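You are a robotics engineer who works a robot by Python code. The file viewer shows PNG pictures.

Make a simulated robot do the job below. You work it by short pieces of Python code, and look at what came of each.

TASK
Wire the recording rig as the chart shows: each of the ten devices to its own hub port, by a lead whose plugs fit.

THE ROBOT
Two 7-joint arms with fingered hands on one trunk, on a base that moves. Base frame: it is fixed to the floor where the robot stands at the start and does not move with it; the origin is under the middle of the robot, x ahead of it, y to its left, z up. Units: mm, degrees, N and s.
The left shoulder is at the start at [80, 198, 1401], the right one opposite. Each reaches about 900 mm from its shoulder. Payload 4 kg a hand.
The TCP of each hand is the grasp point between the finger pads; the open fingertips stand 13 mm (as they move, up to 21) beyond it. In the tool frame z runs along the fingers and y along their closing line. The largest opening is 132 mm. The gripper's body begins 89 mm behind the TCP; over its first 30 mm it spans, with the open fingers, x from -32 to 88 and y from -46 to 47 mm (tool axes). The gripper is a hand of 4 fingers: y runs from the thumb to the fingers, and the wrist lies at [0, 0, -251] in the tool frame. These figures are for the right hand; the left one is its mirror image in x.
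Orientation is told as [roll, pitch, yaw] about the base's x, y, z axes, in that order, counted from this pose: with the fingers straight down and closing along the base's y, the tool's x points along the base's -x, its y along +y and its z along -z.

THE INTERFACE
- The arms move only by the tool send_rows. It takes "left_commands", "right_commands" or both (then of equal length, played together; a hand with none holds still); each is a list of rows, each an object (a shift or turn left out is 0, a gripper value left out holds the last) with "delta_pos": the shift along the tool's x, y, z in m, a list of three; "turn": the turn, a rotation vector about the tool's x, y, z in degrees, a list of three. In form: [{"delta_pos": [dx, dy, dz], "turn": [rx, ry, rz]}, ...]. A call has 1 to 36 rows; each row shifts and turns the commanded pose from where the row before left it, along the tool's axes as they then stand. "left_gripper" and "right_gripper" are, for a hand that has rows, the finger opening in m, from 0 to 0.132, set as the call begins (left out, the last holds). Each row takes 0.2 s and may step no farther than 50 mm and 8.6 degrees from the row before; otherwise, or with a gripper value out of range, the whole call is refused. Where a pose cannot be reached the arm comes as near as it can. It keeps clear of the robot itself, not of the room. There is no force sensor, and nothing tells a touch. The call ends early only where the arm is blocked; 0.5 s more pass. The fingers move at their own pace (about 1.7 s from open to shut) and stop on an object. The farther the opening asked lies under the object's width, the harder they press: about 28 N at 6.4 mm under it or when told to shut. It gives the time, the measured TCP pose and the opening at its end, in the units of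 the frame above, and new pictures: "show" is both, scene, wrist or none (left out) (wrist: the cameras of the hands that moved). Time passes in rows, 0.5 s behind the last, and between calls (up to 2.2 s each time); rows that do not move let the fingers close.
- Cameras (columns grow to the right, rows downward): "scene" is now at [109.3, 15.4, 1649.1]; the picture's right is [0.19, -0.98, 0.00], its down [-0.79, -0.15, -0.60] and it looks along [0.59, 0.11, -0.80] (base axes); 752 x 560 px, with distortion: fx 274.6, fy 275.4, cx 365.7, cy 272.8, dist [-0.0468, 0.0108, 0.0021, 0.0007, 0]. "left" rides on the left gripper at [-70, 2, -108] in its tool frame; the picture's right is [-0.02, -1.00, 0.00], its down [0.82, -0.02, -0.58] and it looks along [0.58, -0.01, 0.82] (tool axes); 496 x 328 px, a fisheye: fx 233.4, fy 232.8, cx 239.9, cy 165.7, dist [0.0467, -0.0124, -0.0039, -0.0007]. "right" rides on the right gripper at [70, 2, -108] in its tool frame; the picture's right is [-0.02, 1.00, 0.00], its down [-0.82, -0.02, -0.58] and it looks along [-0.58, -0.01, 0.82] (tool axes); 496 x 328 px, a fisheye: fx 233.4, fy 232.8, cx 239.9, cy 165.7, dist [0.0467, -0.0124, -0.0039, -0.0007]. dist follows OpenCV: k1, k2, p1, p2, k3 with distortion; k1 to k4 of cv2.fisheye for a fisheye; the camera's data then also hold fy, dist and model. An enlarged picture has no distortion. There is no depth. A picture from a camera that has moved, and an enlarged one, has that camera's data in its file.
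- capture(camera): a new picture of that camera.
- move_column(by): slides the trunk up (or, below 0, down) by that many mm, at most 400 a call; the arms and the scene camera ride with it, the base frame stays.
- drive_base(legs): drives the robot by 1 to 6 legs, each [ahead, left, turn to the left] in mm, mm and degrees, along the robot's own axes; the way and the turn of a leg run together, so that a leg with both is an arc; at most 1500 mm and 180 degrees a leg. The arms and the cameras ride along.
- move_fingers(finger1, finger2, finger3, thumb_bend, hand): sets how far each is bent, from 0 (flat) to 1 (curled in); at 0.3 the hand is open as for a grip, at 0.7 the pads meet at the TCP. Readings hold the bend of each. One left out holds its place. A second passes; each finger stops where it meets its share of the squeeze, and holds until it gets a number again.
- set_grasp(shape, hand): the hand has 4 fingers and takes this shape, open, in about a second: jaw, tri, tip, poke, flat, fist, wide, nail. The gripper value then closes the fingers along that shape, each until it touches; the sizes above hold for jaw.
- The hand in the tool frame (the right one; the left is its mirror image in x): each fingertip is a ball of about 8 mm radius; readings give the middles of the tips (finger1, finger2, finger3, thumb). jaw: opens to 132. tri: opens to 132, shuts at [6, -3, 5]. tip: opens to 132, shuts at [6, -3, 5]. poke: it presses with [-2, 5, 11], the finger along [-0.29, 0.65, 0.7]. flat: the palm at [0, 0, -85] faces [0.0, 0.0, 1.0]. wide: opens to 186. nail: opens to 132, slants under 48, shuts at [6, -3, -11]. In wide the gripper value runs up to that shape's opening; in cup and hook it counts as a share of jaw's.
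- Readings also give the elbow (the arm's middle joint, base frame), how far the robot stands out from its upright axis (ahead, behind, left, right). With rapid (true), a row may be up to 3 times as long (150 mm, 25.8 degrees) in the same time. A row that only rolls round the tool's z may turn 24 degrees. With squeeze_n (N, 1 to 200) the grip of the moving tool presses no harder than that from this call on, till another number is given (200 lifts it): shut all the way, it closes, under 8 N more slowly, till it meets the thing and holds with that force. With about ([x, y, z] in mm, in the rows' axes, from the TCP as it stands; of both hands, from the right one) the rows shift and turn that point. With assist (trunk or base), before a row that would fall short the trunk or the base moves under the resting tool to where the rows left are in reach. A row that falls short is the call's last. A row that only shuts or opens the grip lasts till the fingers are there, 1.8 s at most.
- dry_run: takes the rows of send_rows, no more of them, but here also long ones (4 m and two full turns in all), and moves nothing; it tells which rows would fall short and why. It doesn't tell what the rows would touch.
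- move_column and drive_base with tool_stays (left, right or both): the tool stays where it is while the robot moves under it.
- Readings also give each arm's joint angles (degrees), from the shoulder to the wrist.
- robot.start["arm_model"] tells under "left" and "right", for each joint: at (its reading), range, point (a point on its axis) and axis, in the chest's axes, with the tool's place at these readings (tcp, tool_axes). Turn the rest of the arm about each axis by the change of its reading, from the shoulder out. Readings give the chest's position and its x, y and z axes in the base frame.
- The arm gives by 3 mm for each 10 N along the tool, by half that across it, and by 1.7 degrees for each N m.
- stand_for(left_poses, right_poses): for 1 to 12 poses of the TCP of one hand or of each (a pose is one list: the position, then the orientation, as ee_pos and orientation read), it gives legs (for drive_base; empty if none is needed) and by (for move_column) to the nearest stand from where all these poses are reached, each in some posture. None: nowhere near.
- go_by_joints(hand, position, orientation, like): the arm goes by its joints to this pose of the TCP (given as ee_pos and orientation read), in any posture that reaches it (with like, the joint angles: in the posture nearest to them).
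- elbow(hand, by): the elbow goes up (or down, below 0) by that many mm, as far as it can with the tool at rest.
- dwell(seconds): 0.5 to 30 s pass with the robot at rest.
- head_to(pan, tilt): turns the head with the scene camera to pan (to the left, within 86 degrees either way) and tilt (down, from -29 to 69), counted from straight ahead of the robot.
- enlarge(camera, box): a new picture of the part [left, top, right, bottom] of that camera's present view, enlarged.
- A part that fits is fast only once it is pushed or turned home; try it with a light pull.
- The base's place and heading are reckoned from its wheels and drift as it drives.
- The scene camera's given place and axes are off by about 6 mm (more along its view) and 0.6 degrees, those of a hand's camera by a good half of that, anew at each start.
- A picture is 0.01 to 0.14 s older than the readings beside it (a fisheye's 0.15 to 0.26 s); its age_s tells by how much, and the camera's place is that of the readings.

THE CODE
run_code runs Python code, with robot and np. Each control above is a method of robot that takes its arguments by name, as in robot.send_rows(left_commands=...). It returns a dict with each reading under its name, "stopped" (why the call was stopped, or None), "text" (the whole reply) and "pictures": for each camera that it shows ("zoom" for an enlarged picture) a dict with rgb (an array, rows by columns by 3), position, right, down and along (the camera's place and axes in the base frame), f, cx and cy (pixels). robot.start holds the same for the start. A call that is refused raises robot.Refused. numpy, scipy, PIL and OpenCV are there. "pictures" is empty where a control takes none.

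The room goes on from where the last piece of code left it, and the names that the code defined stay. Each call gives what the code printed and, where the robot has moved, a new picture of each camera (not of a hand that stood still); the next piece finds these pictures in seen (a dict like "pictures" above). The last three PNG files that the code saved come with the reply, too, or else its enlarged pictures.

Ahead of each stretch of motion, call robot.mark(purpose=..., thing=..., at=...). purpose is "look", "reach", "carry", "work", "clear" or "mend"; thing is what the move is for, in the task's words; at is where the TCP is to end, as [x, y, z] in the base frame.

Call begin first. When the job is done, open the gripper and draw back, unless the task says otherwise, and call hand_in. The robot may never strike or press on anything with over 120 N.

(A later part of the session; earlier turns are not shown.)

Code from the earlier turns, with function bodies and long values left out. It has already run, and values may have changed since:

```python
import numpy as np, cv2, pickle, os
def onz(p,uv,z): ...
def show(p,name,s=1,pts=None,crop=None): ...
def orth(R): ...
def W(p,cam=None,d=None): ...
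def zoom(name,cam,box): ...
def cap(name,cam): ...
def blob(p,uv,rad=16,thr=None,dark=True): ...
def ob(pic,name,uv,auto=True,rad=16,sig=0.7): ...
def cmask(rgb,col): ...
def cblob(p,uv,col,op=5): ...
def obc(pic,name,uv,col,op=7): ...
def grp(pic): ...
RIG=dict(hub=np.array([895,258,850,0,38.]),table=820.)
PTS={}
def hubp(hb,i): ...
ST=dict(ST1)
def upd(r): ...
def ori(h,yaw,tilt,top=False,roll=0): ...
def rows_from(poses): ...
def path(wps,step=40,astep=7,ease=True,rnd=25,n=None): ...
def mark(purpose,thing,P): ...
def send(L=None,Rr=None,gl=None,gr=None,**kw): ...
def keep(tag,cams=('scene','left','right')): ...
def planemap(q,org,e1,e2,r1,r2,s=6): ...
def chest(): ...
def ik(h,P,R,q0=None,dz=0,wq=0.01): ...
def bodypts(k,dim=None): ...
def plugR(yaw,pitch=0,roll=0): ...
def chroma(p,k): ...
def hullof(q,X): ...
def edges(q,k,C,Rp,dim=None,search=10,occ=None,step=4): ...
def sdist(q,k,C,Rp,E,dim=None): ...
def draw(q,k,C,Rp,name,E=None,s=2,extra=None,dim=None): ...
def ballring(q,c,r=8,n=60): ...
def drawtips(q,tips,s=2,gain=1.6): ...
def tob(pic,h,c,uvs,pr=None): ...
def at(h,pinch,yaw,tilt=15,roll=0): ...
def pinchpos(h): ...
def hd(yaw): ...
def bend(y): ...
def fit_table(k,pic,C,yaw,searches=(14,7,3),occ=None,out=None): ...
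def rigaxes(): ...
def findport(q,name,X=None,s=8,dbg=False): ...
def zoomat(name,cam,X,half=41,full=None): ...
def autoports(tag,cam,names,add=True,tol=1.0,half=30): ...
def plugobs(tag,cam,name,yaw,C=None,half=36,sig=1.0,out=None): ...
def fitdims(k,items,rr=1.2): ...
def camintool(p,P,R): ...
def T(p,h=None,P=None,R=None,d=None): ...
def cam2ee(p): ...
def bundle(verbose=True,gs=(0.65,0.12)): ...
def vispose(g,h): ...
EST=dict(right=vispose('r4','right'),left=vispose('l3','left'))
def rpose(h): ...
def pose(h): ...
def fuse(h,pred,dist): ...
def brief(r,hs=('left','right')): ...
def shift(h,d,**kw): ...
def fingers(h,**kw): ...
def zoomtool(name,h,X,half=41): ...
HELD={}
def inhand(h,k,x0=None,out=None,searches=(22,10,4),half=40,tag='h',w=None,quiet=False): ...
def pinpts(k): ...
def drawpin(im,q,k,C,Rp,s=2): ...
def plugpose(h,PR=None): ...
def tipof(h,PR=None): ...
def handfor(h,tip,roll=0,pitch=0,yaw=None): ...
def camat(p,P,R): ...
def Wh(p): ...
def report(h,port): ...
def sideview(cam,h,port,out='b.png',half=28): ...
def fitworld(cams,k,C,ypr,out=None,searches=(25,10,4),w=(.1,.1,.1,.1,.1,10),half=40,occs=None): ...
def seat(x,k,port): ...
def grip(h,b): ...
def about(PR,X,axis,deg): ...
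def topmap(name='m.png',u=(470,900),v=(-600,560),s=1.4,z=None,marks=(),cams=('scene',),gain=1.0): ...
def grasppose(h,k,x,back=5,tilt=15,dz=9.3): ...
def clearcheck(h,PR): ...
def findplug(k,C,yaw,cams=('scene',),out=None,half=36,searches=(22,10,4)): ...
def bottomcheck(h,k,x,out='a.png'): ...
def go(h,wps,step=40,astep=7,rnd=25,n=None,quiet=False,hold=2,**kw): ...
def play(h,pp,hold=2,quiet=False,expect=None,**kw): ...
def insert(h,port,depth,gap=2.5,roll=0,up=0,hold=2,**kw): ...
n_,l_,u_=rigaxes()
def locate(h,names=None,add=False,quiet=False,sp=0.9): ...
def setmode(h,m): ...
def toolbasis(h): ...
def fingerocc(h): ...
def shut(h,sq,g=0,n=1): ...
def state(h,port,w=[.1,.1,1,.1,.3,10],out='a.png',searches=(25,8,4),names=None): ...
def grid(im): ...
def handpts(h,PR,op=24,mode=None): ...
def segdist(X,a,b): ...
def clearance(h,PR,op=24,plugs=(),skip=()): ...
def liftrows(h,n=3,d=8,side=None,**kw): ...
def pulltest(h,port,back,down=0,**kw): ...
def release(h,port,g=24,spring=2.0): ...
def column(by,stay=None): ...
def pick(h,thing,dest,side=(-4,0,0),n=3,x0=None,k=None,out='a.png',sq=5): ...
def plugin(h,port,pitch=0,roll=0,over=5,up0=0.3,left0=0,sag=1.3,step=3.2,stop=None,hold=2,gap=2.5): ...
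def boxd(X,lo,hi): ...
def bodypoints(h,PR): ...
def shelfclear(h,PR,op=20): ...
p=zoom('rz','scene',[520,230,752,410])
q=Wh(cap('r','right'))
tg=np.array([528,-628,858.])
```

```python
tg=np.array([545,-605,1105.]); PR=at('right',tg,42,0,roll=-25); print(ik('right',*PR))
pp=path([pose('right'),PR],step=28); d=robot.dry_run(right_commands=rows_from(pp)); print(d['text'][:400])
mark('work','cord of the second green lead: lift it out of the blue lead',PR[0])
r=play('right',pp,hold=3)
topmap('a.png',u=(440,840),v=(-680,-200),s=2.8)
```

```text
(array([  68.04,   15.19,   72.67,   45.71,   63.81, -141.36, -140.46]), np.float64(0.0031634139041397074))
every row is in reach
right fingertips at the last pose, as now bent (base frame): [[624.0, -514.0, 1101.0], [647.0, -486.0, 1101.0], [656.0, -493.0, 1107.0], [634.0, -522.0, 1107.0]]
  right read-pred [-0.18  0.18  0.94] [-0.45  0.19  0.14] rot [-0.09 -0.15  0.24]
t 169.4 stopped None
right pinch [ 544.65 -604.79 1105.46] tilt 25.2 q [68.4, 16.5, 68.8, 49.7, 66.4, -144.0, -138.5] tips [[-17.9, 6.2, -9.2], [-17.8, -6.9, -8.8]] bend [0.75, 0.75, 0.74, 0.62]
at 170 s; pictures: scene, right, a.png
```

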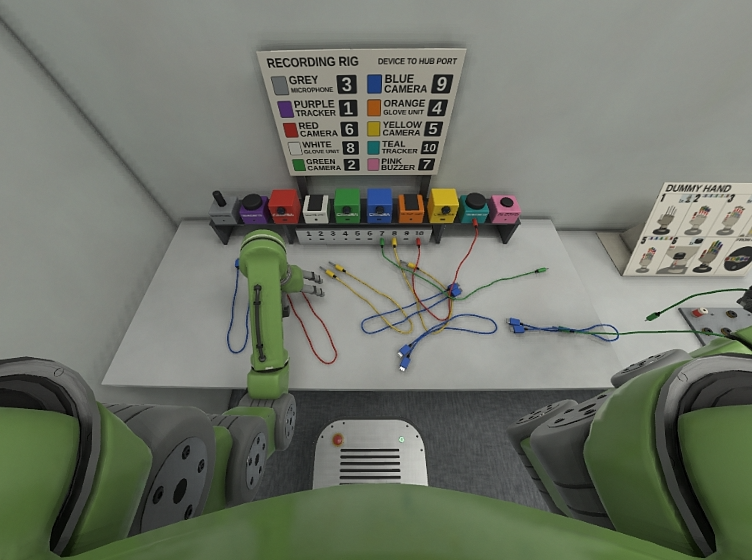

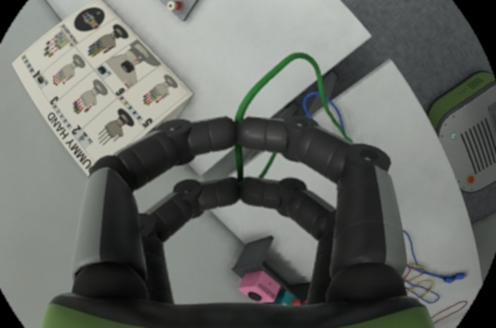

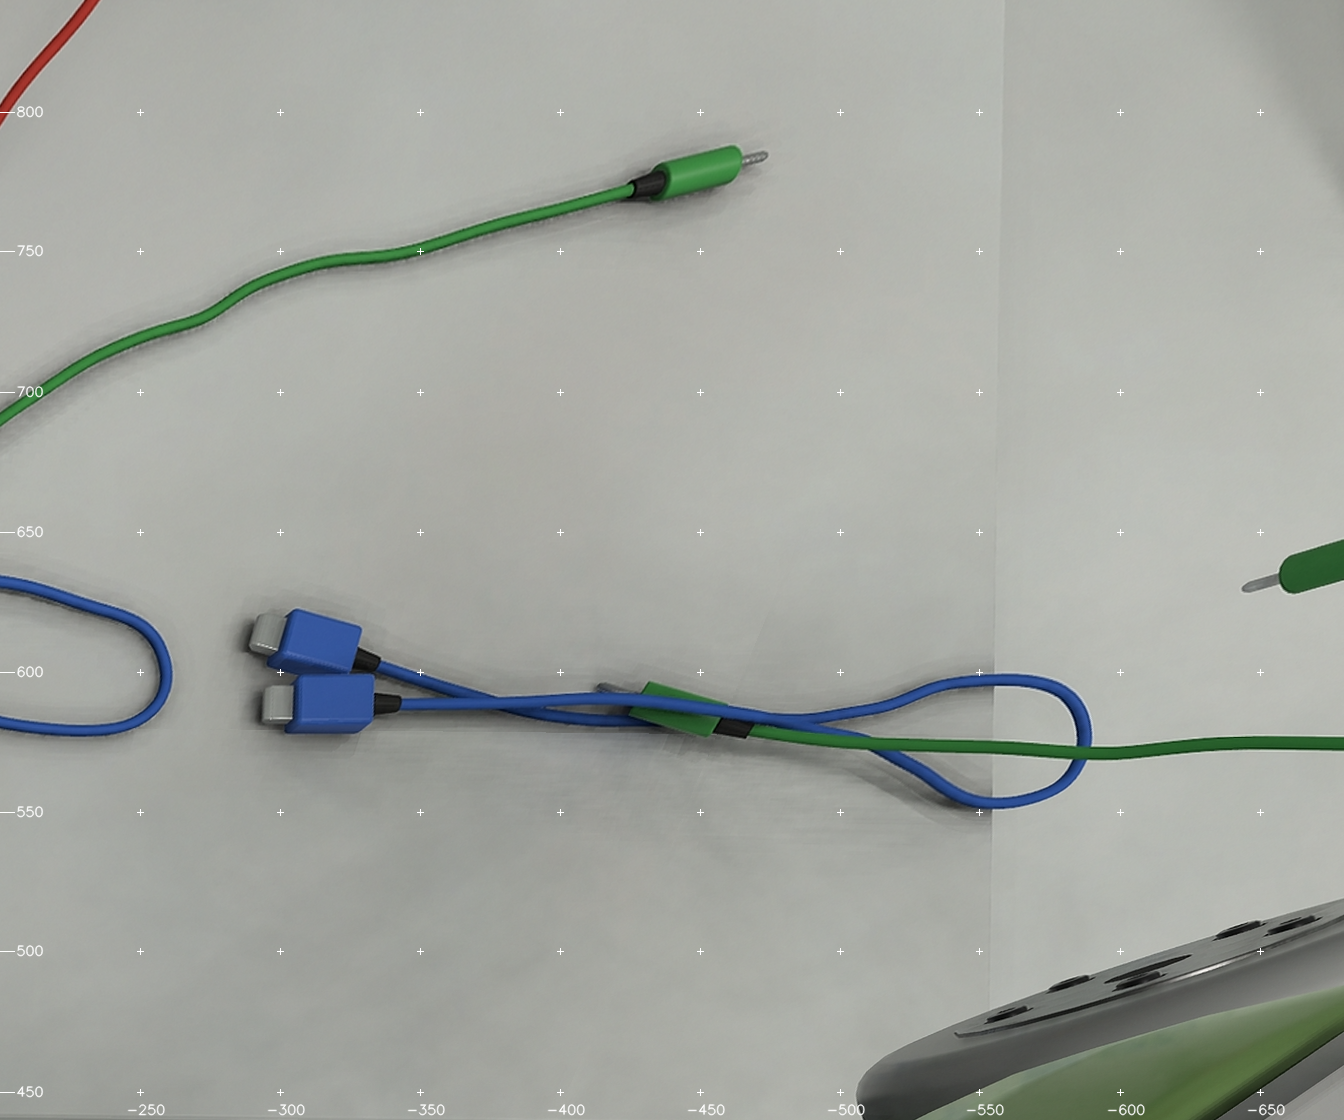

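```python
mark('work','cord of the second green lead: lift it out of the blue lead',pose('right')[0]+[0,0,65])
r=column(65)
topmap('a.png',u=(440,840),v=(-680,-200),s=2.8)
```

```text
left read-pred [ 0.08 -1.79  0.03] [-0.15  0.49 -0.95] rot [0.01 0.01 0.07]
  right read-pred [ 2.57  0.26 -1.21] [ 1.56 -0.58 -0.22] rot [ 0.04 -0.03 -0.08]
t 171.8 stopped None
left pinch [697.49 290.38 946.92] tilt 14.9 q [-1.1, 0.2, 12.4, 120.1, 70.0, -163.2, -7.1] tips [[17.5, 74.1, 5.1], [17.9, -74.8, 4.9]] bend [0.3, 0.3, 0.3, 0.3]
right pinch [ 546.62 -604.96 1169.79] tilt 25.2 q [68.3, 17.1, 68.3, 50.1, 67.2, -145.1, -137.5] tips [[-17.9, 6.2, -9.2], [-17.8, -6.9, -8.8]] bend [0.75, 0.75, 0.74, 0.62]
[195.6, 122.9, 1333.8] 62.0
at 173 s; pictures: scene, right, left, a.png
```

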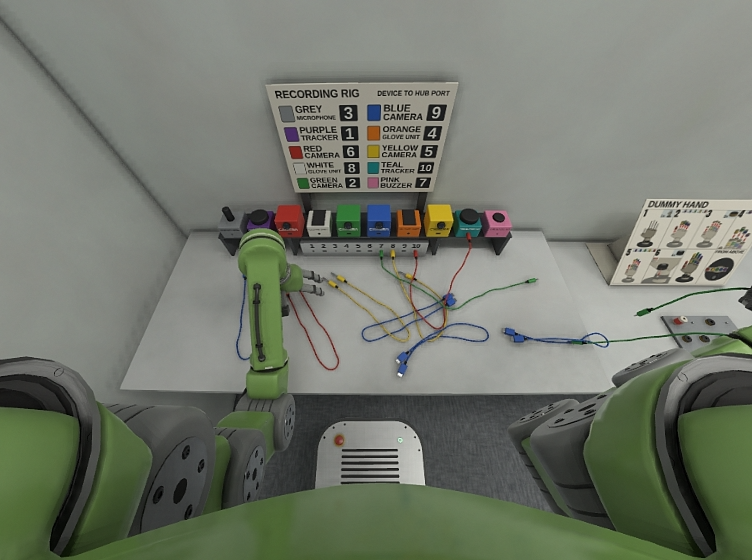

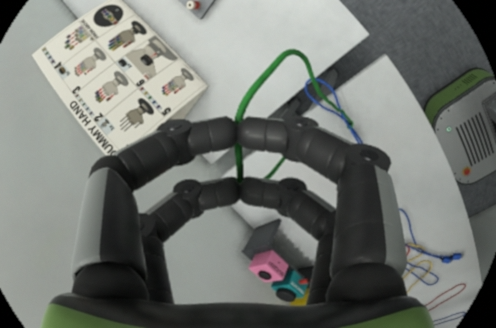

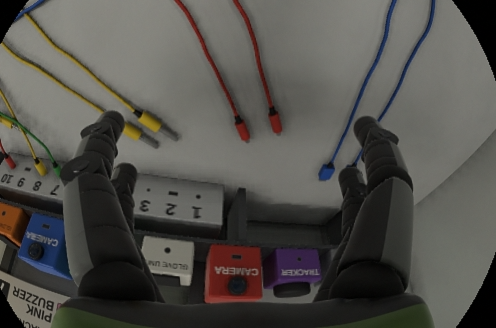

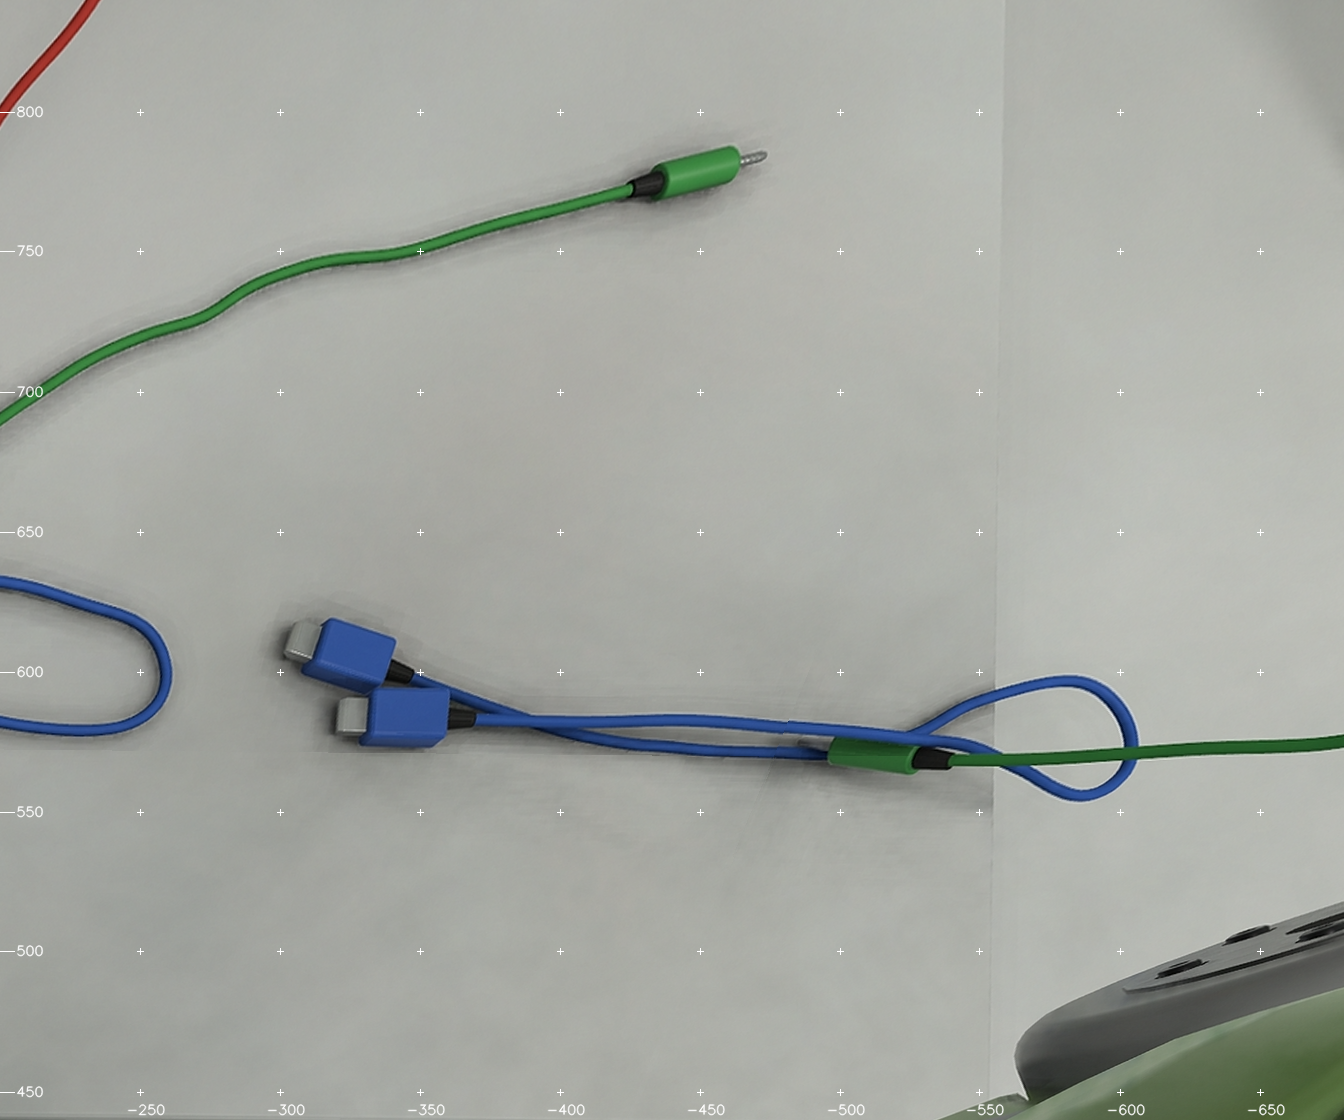

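```python
q=W(zoomat('kz','scene',np.array([575,-520,825.]),24)); show(q,'a.png',s=1.5)
full=Wh(cap('_fright','right'))
q2=Wh(zoomat('kz2','right',np.array([565,-500,840.]),30,full)); show(q2,'b.png',s=1.6)
```

```text
at 176 s; pictures: a.png, b.png
```

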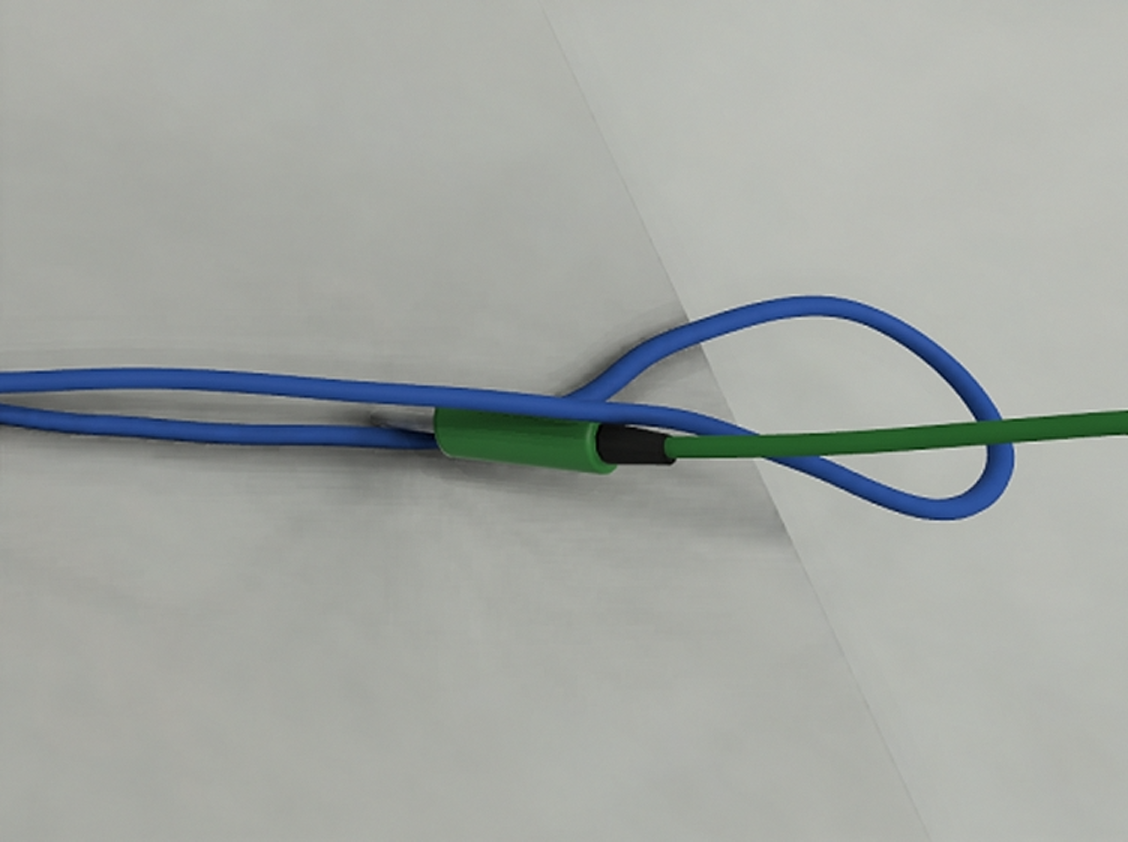

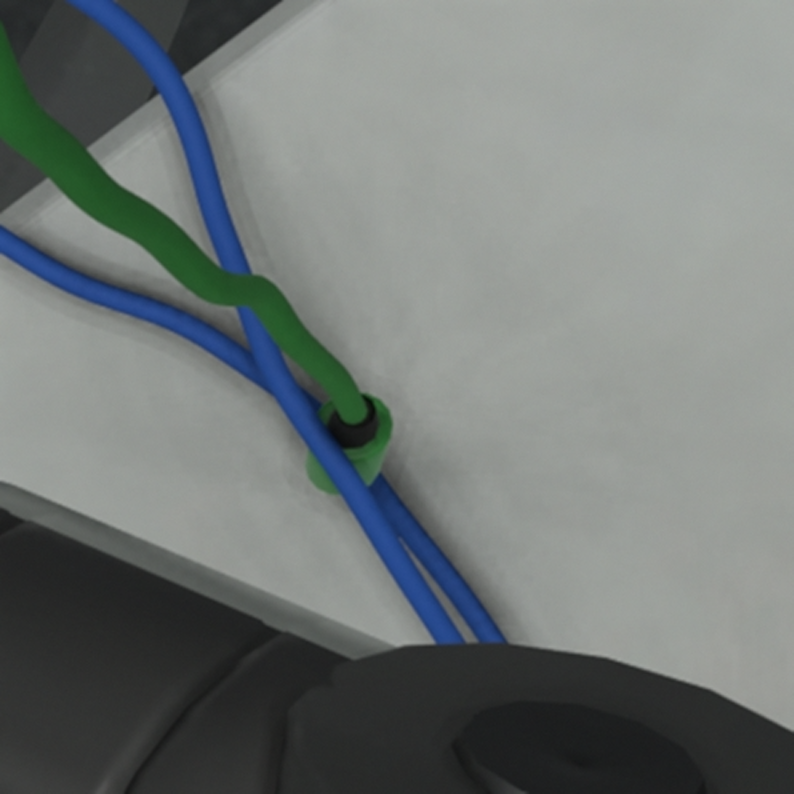

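```python
tg=np.array([505,-520,1245.]); PR=at('right',tg,42,0,roll=-32); print(ik('right',*PR))
pp=path([pose('right'),PR],step=22); d=robot.dry_run(right_commands=rows_from(pp)); print(d['text'][:200])
mark('work','cord of the second green lead: lift it out of the blue lead',PR[0])
r=play('right',pp,hold=3)
topmap('a.png',u=(440,840),v=(-680,-200),s=2.8)
```

```text
(array([  70.45,   -4.64,   95.  ,   58.96,   87.72, -164.  , -118.62]), np.float64(1.8791784327295695))
every row is in reach
right fingertips at the last pose, as now bent (base frame): [[568.0, -439.0, 1240.0], [591.0, -411.0, 1241.0], [599.0, -418.0, 1248.0], [577.0, -447.0, 1248.0]]
  right read-pred [ 0.28 -0.19  1.58] [ 0.88 -1.61 -0.09] rot [-0.24 -0.06 -0.18]
t 180.9 stopped None
right pinch [ 505.44 -520.61 1245.46] tilt 32.2 q [70.8, -4.6, 96.3, 56.9, 86.2, -162.4, -120.4] tips [[-17.9, 6.2, -9.2], [-17.8, -6.9, -8.8]] bend [0.75, 0.75, 0.74, 0.62]
at 182 s; pictures: scene, right, a.png
```

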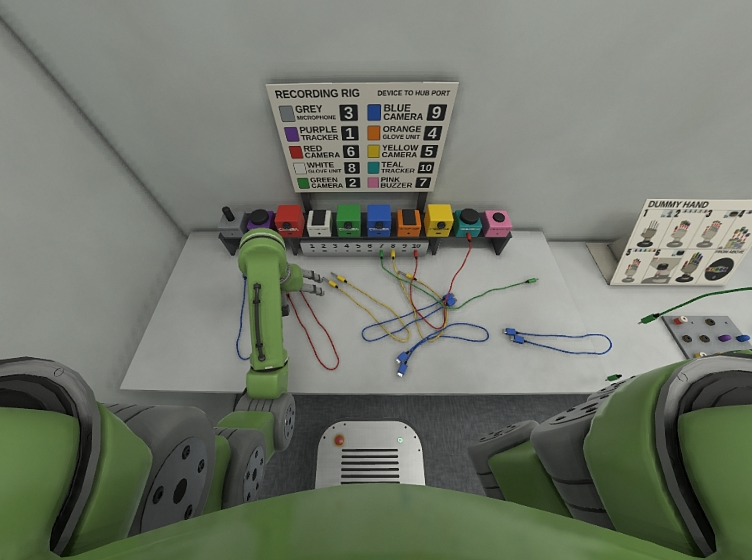

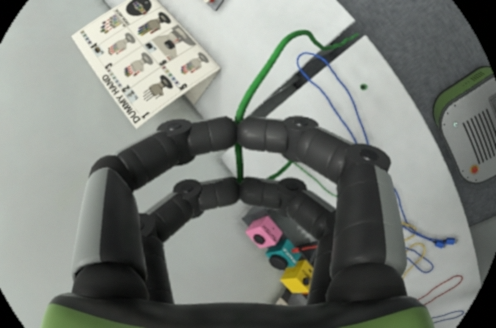

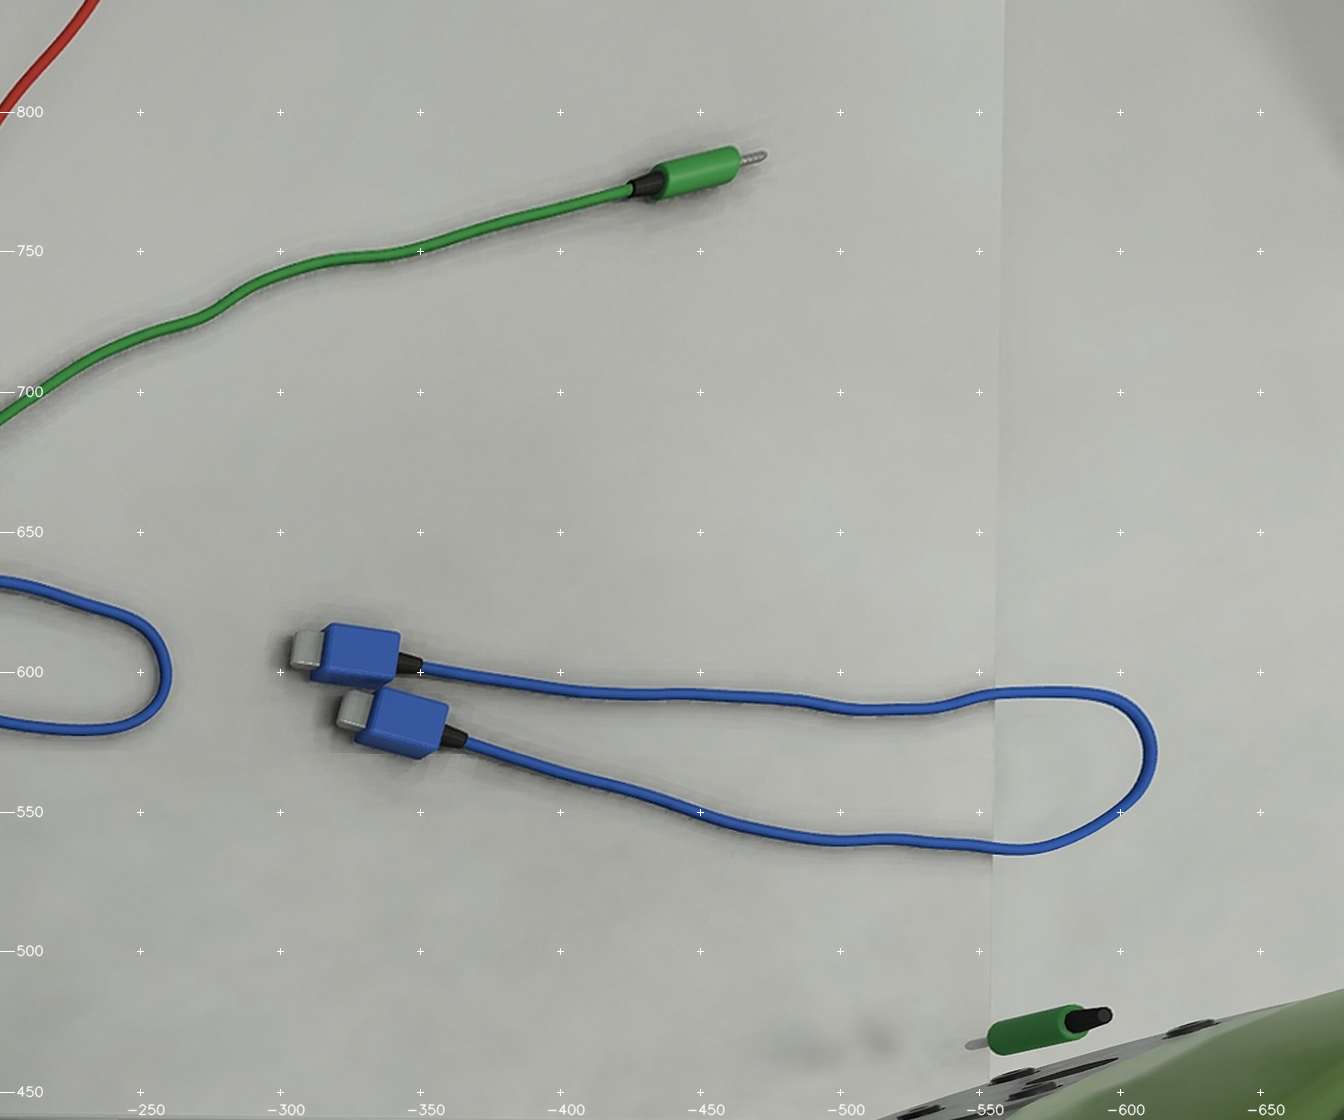

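```python
p=cap('r','right'); show(p,'a.png',s=2); print(p.get('age_s'))
p=zoom('kz','scene',[560,300,720,420]); show(p,'b.png',s=1.5)
```

```text
0.192
at 184 s; pictures: a.png, b.png
```

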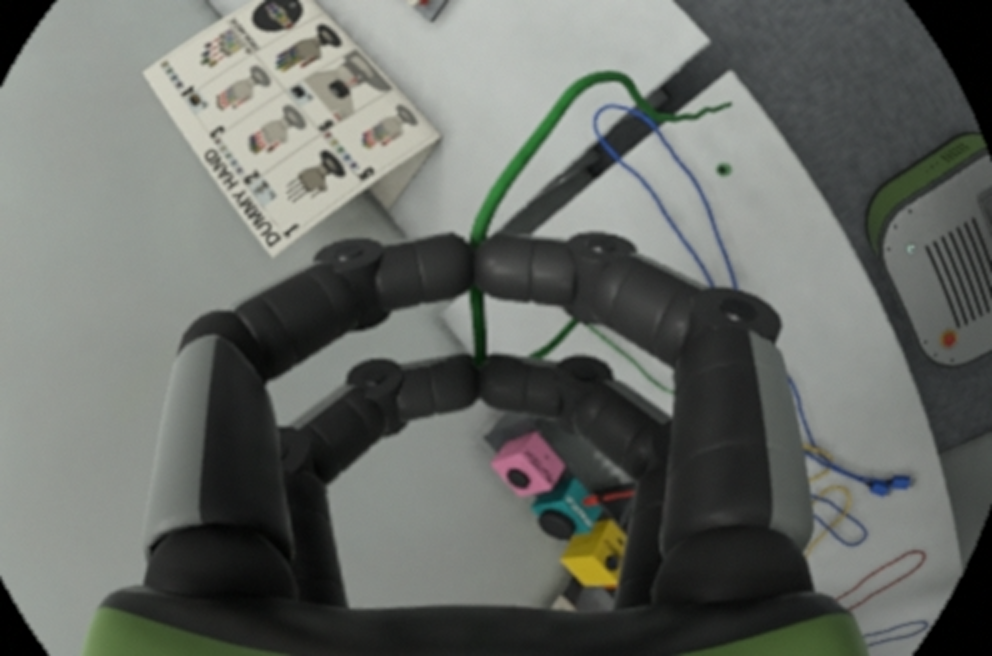

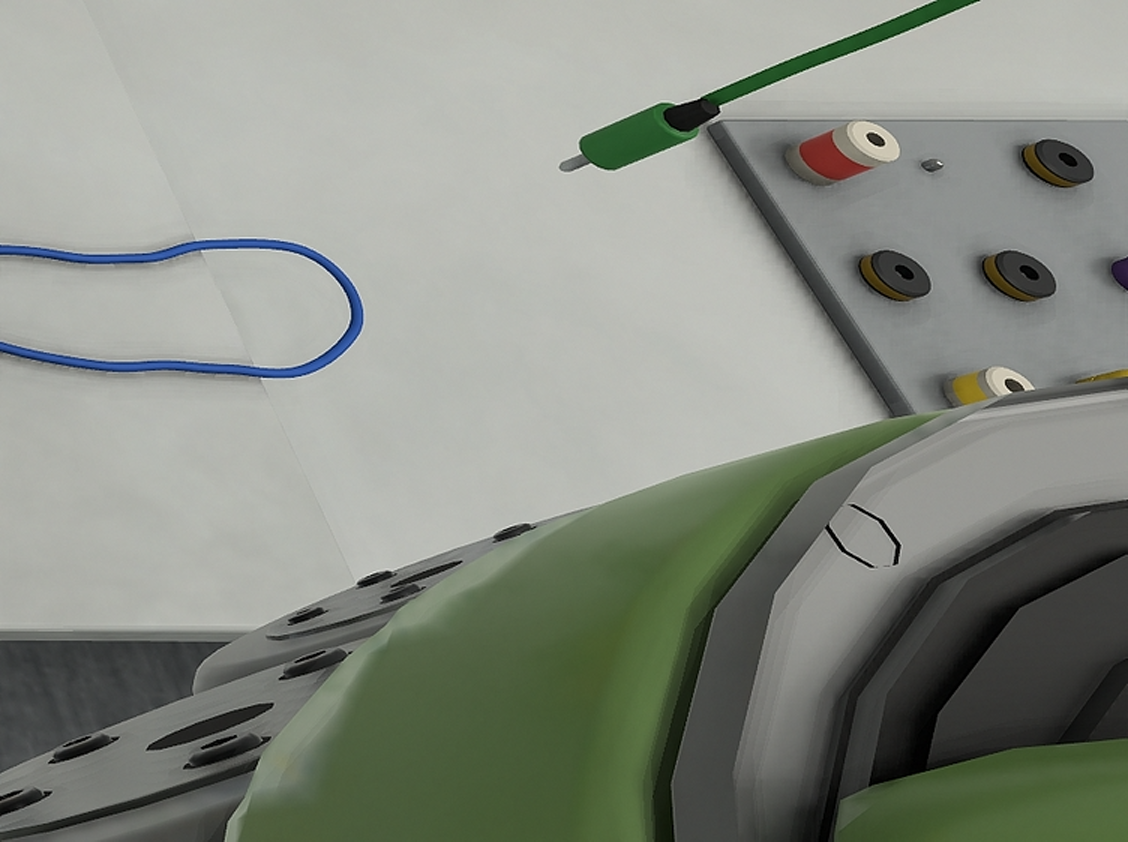

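```python
locate('left')
XA=findplug('R',[744.9,344.2],30,cams=('left',),half=22); XB=findplug('R',[764.9,310.3],30,cams=('left',),half=22,out='a.png')
findplug('B',[820,451],0,cams=('left',),half=22)
setmode('left','nail')
for off in(0,2,4):
    G=XB[:3]-6*hd(XB[3])-off*hd(XB[3]+90); G[2]=RIG['table']+9.3; PR=at('left',G,XB[3],0)
    clearance('left',PR,20.5,plugs=[('nb','R',XA),('own','R',XB)])
print(ik('left',*PR),ik('left',*at('left',PTS['h1']-19*n_,0,0)))
```

```text
locate ['h1', 'h2', 'h3', 'purple', 'red', 'white', 'blue'] corr [-0.17 -0.06  1.62  0.09 -0.09 -0.08] +- [0.2  0.27 0.32] max res 0.9
plug [745.08 343.97 826.21  29.55   0.    -0.  ] n [145] res 0.15
plug [765.25 309.44 826.21  29.77   0.    -0.  ] n [139] res 0.27
plug [819.76 451.15 826.01   8.37  -0.    -0.  ] n [138] res 0.17
clearance {'face': 88.6, 'table': 1.0, 'nb': -1.8, 'own': 4.6}
clearance {'face': 87.6, 'table': 1.0, 'nb': -0.9, 'own': 2.6}
clearance {'face': 86.6, 'table': 1.0, 'nb': -0.1, 'own': 0.6}
(array([   1.8 ,   20.87,   -1.69,   84.77,   47.75, -131.  ,  -14.24]), np.float64(0.0030310951713767454)) (array([  -1.2 ,   44.87,   -6.92,   55.94,   38.31, -115.15,  -50.48]), np.float64(0.01021276233277175))
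at 188 s; pictures: a.png
```

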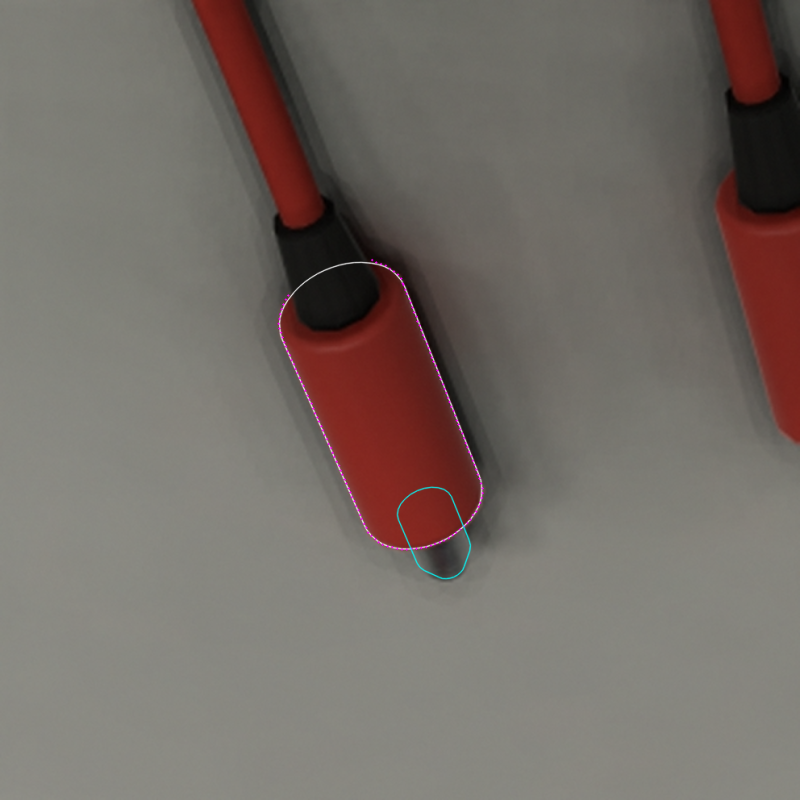

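```python
G=XB[:3]-6*hd(XB[3]); G[2]=RIG['table']+9.3
mark('reach','plug of the second red lead',at('left',G,XB[3],0)[0])
r=upd(robot.set_grasp(shape='nail',hand='left'))
r=go('left',[at('left',G+[-8,-4,40],XB[3]-2,2),at('left',G+[0,0,20],XB[3],0)],step=24,rnd=15,hold=2,gl=20.5)
locate('left')
XB=findplug('R',XB[:3],XB[3],cams=('left',),half=36,out='a.png'); print(ST['left_fingertips'],ST['right_ee_pos'])
```

```text
left read-pred [ 1.18  0.18 -2.01] [ 2.    1.79 -1.34] rot [0.21 0.25 0.16]
t 191.6 stopped None
left pinch [761.09 307.1  848.5 ] tilt 0.3 q [2.1, 21.0, -1.7, 88.5, 52.2, -137.8, -9.8] tips [[18.6, 18.3, -11.6], [18.0, -17.9, -11.1]] bend [0.69, 0.69, 0.69, 0.52]
locate ['h3', 'h4'] corr [-0.21 -0.73  1.26 -0.   -0.02 -0.03] +- [0.63 0.33 0.38] max res 0.4
plug [765.32 309.25 826.21  29.82   0.    -0.  ] n [216] res 0.18
[[-18.7, 18.5, -11.0], [18.6, 18.3, -11.6], [18.0, -17.9, -11.1], [-18.3, -21.3, -11.1]] [589.0, -432.4, 1236.7]
at 192 s; pictures: scene, left, a.png
```

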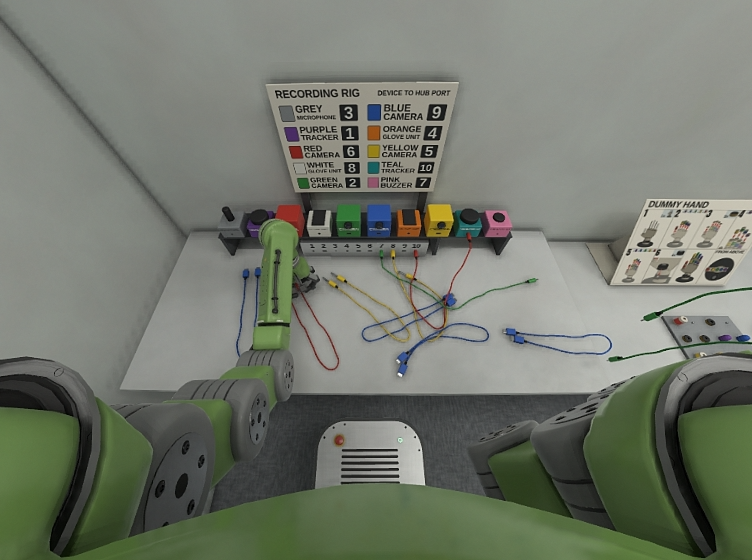

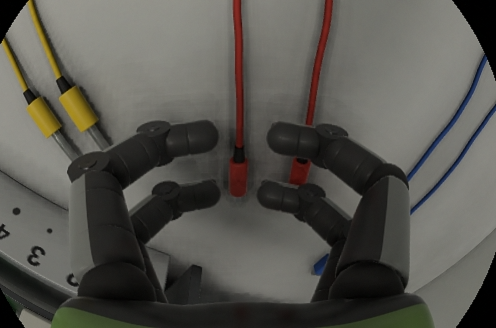

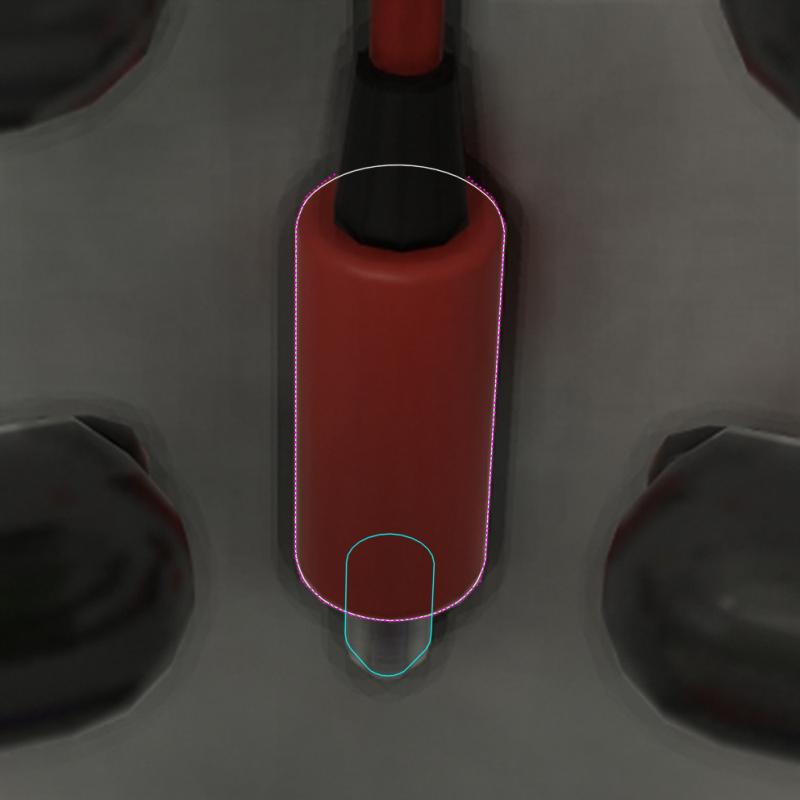

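```python
def descend(h,k,x,back=6,off=0,dyaw=0,tilt=0,dz=9.3,out='b.png',**kw):
    yw=x[3]+dyaw; G=x[:3]-back*hd(x[3])+off*hd(yw+90); G[2]=RIG['table']+dz
    r=go(h,[at(h,G-0.5*off*hd(yw+90)+[0,0,8],yw,tilt),at(h,G,yw,tilt)],step=10,rnd=5,hold=2,**kw)
    print('pinch-G',pinchpos(h)-G); return bottomcheck(h,k,x,out=out)
x=descend('left','R',XB,back=6,off=-4.0)
ok=abs(x[2]+3.2)<1.0 and 3<x[0]<9
print(ok)
if ok: x=pick('left','second red lead plug to hub port 1',PTS['h1']-45*n_,side=(2,-3,0))
```

```text
left read-pred [ 1.49 -0.68  3.59] [ 1.84 -0.68  2.68] rot [ 0.58 -0.54 -0.05]
t 195.3 stopped None
left pinch [763.59 302.02 832.82] tilt 0.8 q [1.4, 21.2, -3.2, 86.8, 47.6, -131.6, -13.5] tips [[18.6, 18.3, -11.6], [18.1, -17.0, -11.8]] bend [0.7, 0.7, 0.71, 0.54]
pinch-G [ 1.48 -0.77  3.21]
expected [ 5.    5.38 -6.7 ]
in hand [ 5.48  5.27 -7.57 -0.06  0.09  0.  ] +- [0.15 0.01 0.17 0.07 0.27 0.1 ] n 160 res 0.16
False
at 195 s; pictures: scene, left, b.png
```

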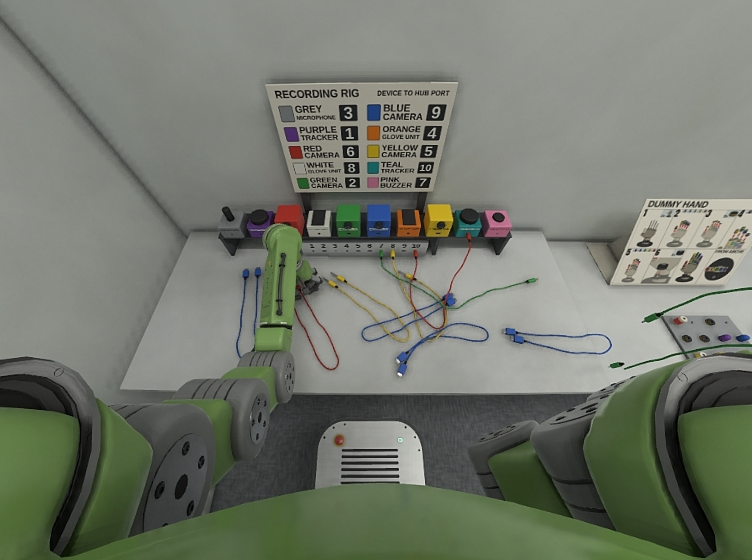

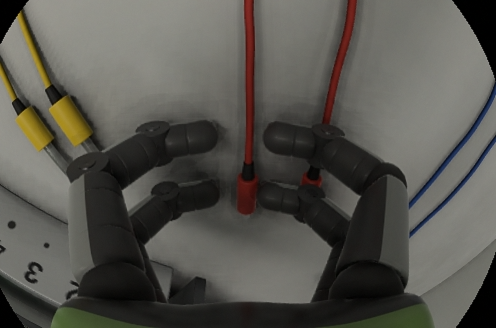

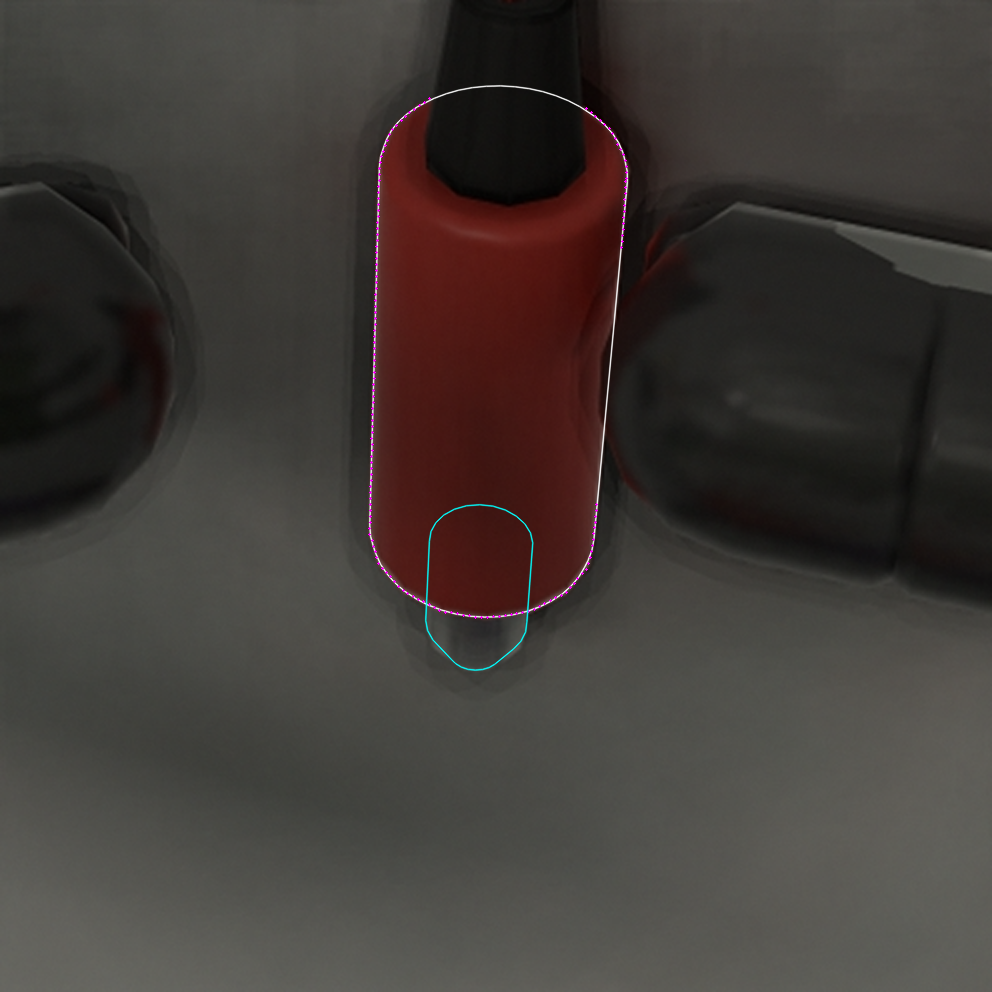

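```python
yw=XB[3]; lf=hd(yw+90)
G=XB[:3]-6*hd(yw)-4*lf; G[2]=RIG['table']+9.3
EST['left']=at('left',G+[0.7,-0.4,0],yw,0)   # the pose last commanded
mark('mend','plug of the second red lead',at('left',G-6*lf,yw,0)[0])
pp=[pose('left')]+[at('left',G+d,yw,0) for d in([0,0,3.8],-4*lf+[0,0,3.8],-8*lf+[0,0,3.2],-6.5*lf+[0,0,1.5],-6*lf+[0,0,0])]
r=play('left',pp,hold=2)
HELD['left']=('R',np.array([6,3,-3.3,0,0,0.])); x=inhand('left','R',out='a.png',searches=(40,22,10,4),w=[.1,.1,1,.1,3,10]); print(pinchpos('left'))
```

```text
left read-pred [-0.13 -0.52 -1.71] [-0.31  0.7  -1.38] rot [-0.08 -0.43  0.11]
t 197.0 stopped None
left pinch [764.9  297.67 829.09] tilt 0.4 q [1.1, 21.5, -3.3, 86.0, 47.5, -130.4, -13.8] tips [[18.6, 18.3, -11.6], [17.4, -18.1, -10.7]] bend [0.7, 0.7, 0.7, 0.54]
in hand [ 6.55  3.88 -3.04  0.47  0.39  0.  ] +- [0.16 0.01 0.17 0.07 0.33 0.1 ] n 188 res 0.16
[764.9  297.67 829.09]
at 197 s; pictures: scene, left, a.png
```

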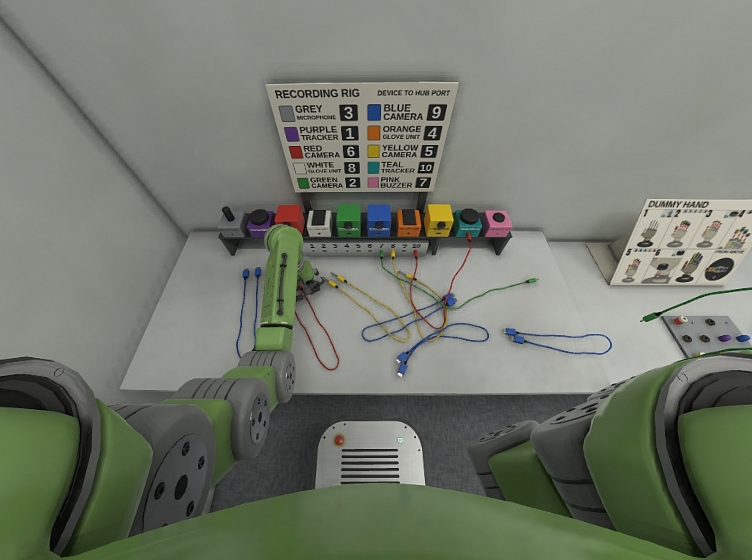

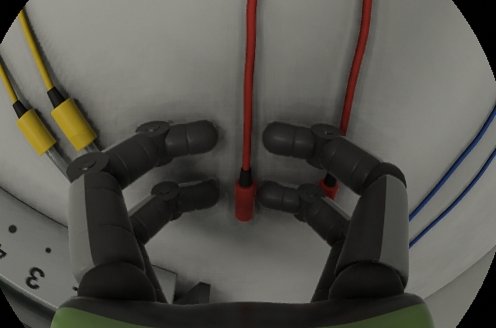

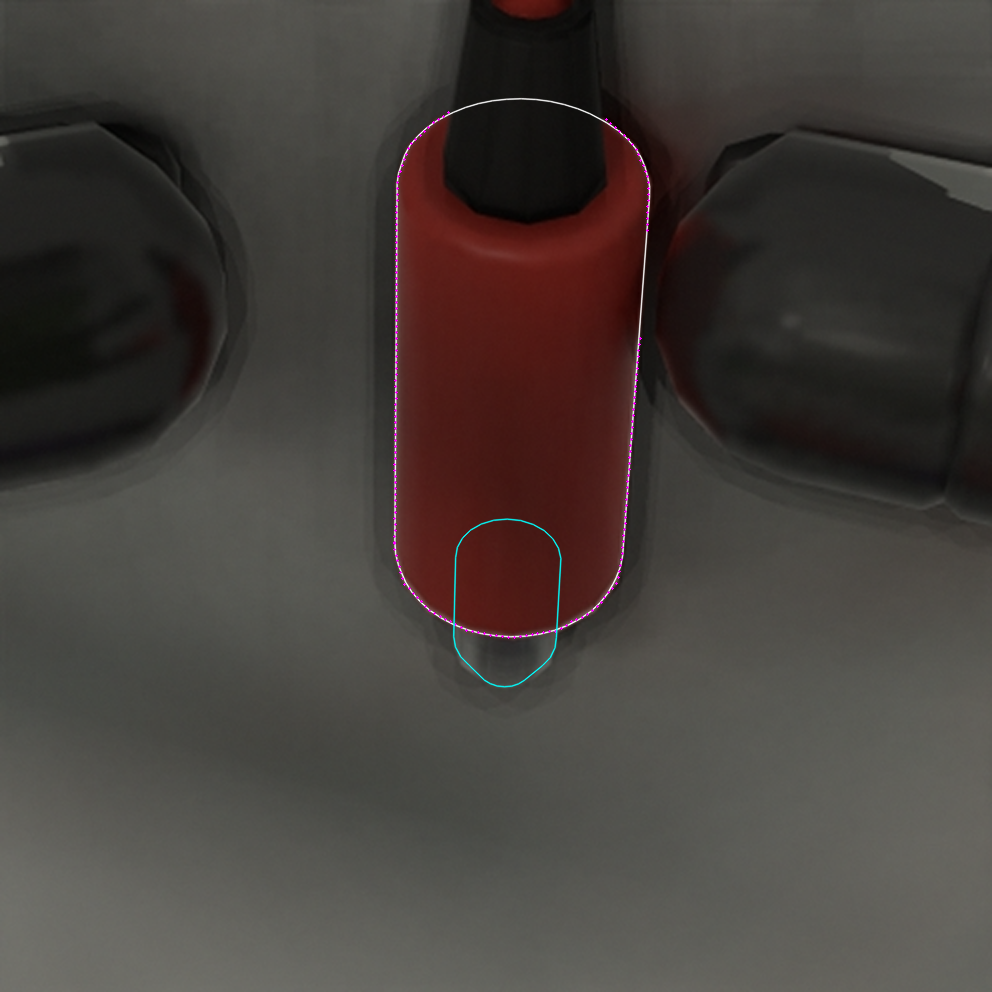

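```python
x=pick('left','second red lead plug to hub port 1',PTS['h1']-45*n_,side=(3,-2,0),out='b.png')
if 3<x[0]<10 and abs(x[2]+2.7)<2.2:
    tgt=handfor('left',PTS['h1']-7*n_,pitch=1.0); clearance('left',handfor('left',PTS['h1']+8.3*n_,pitch=1.0),6)
    mark('carry','second red lead plug to hub port 1',tgt[0])
    r=go('left',[(tgt[0]+[-22,4,5],orth(tgt[1]*0.85+pose('left')[1]*0.15)),tgt],step=24,rnd=15,hold=2)
    e=state('left','h1')
```

```text
t 199.9 w 10.4 [[-18.0, 11.8, -10.7], [17.8, 11.5, -11.7], [18.2, -11.9, -10.1], [-17.6, -12.9, -11.0]]
  left read-pred [-0.91  1.02 -2.58] [ 0.12  1.87 -1.38] rot [-0.13  0.21 -0.05]
t 201.9 w 0.0 [[-18.2, 5.1, -9.2], [17.6, 5.2, -13.6], [18.2, -5.0, -14.6], [-17.6, -7.6, -9.4]]
in hand [ 9.3  -1.98 -7.64 -4.62 38.04  0.  ] +- [0.8  0.35 1.68 2.32 7.22 0.1 ] n 41 res 0.86
at 202 s; pictures: scene, left, b.png
```

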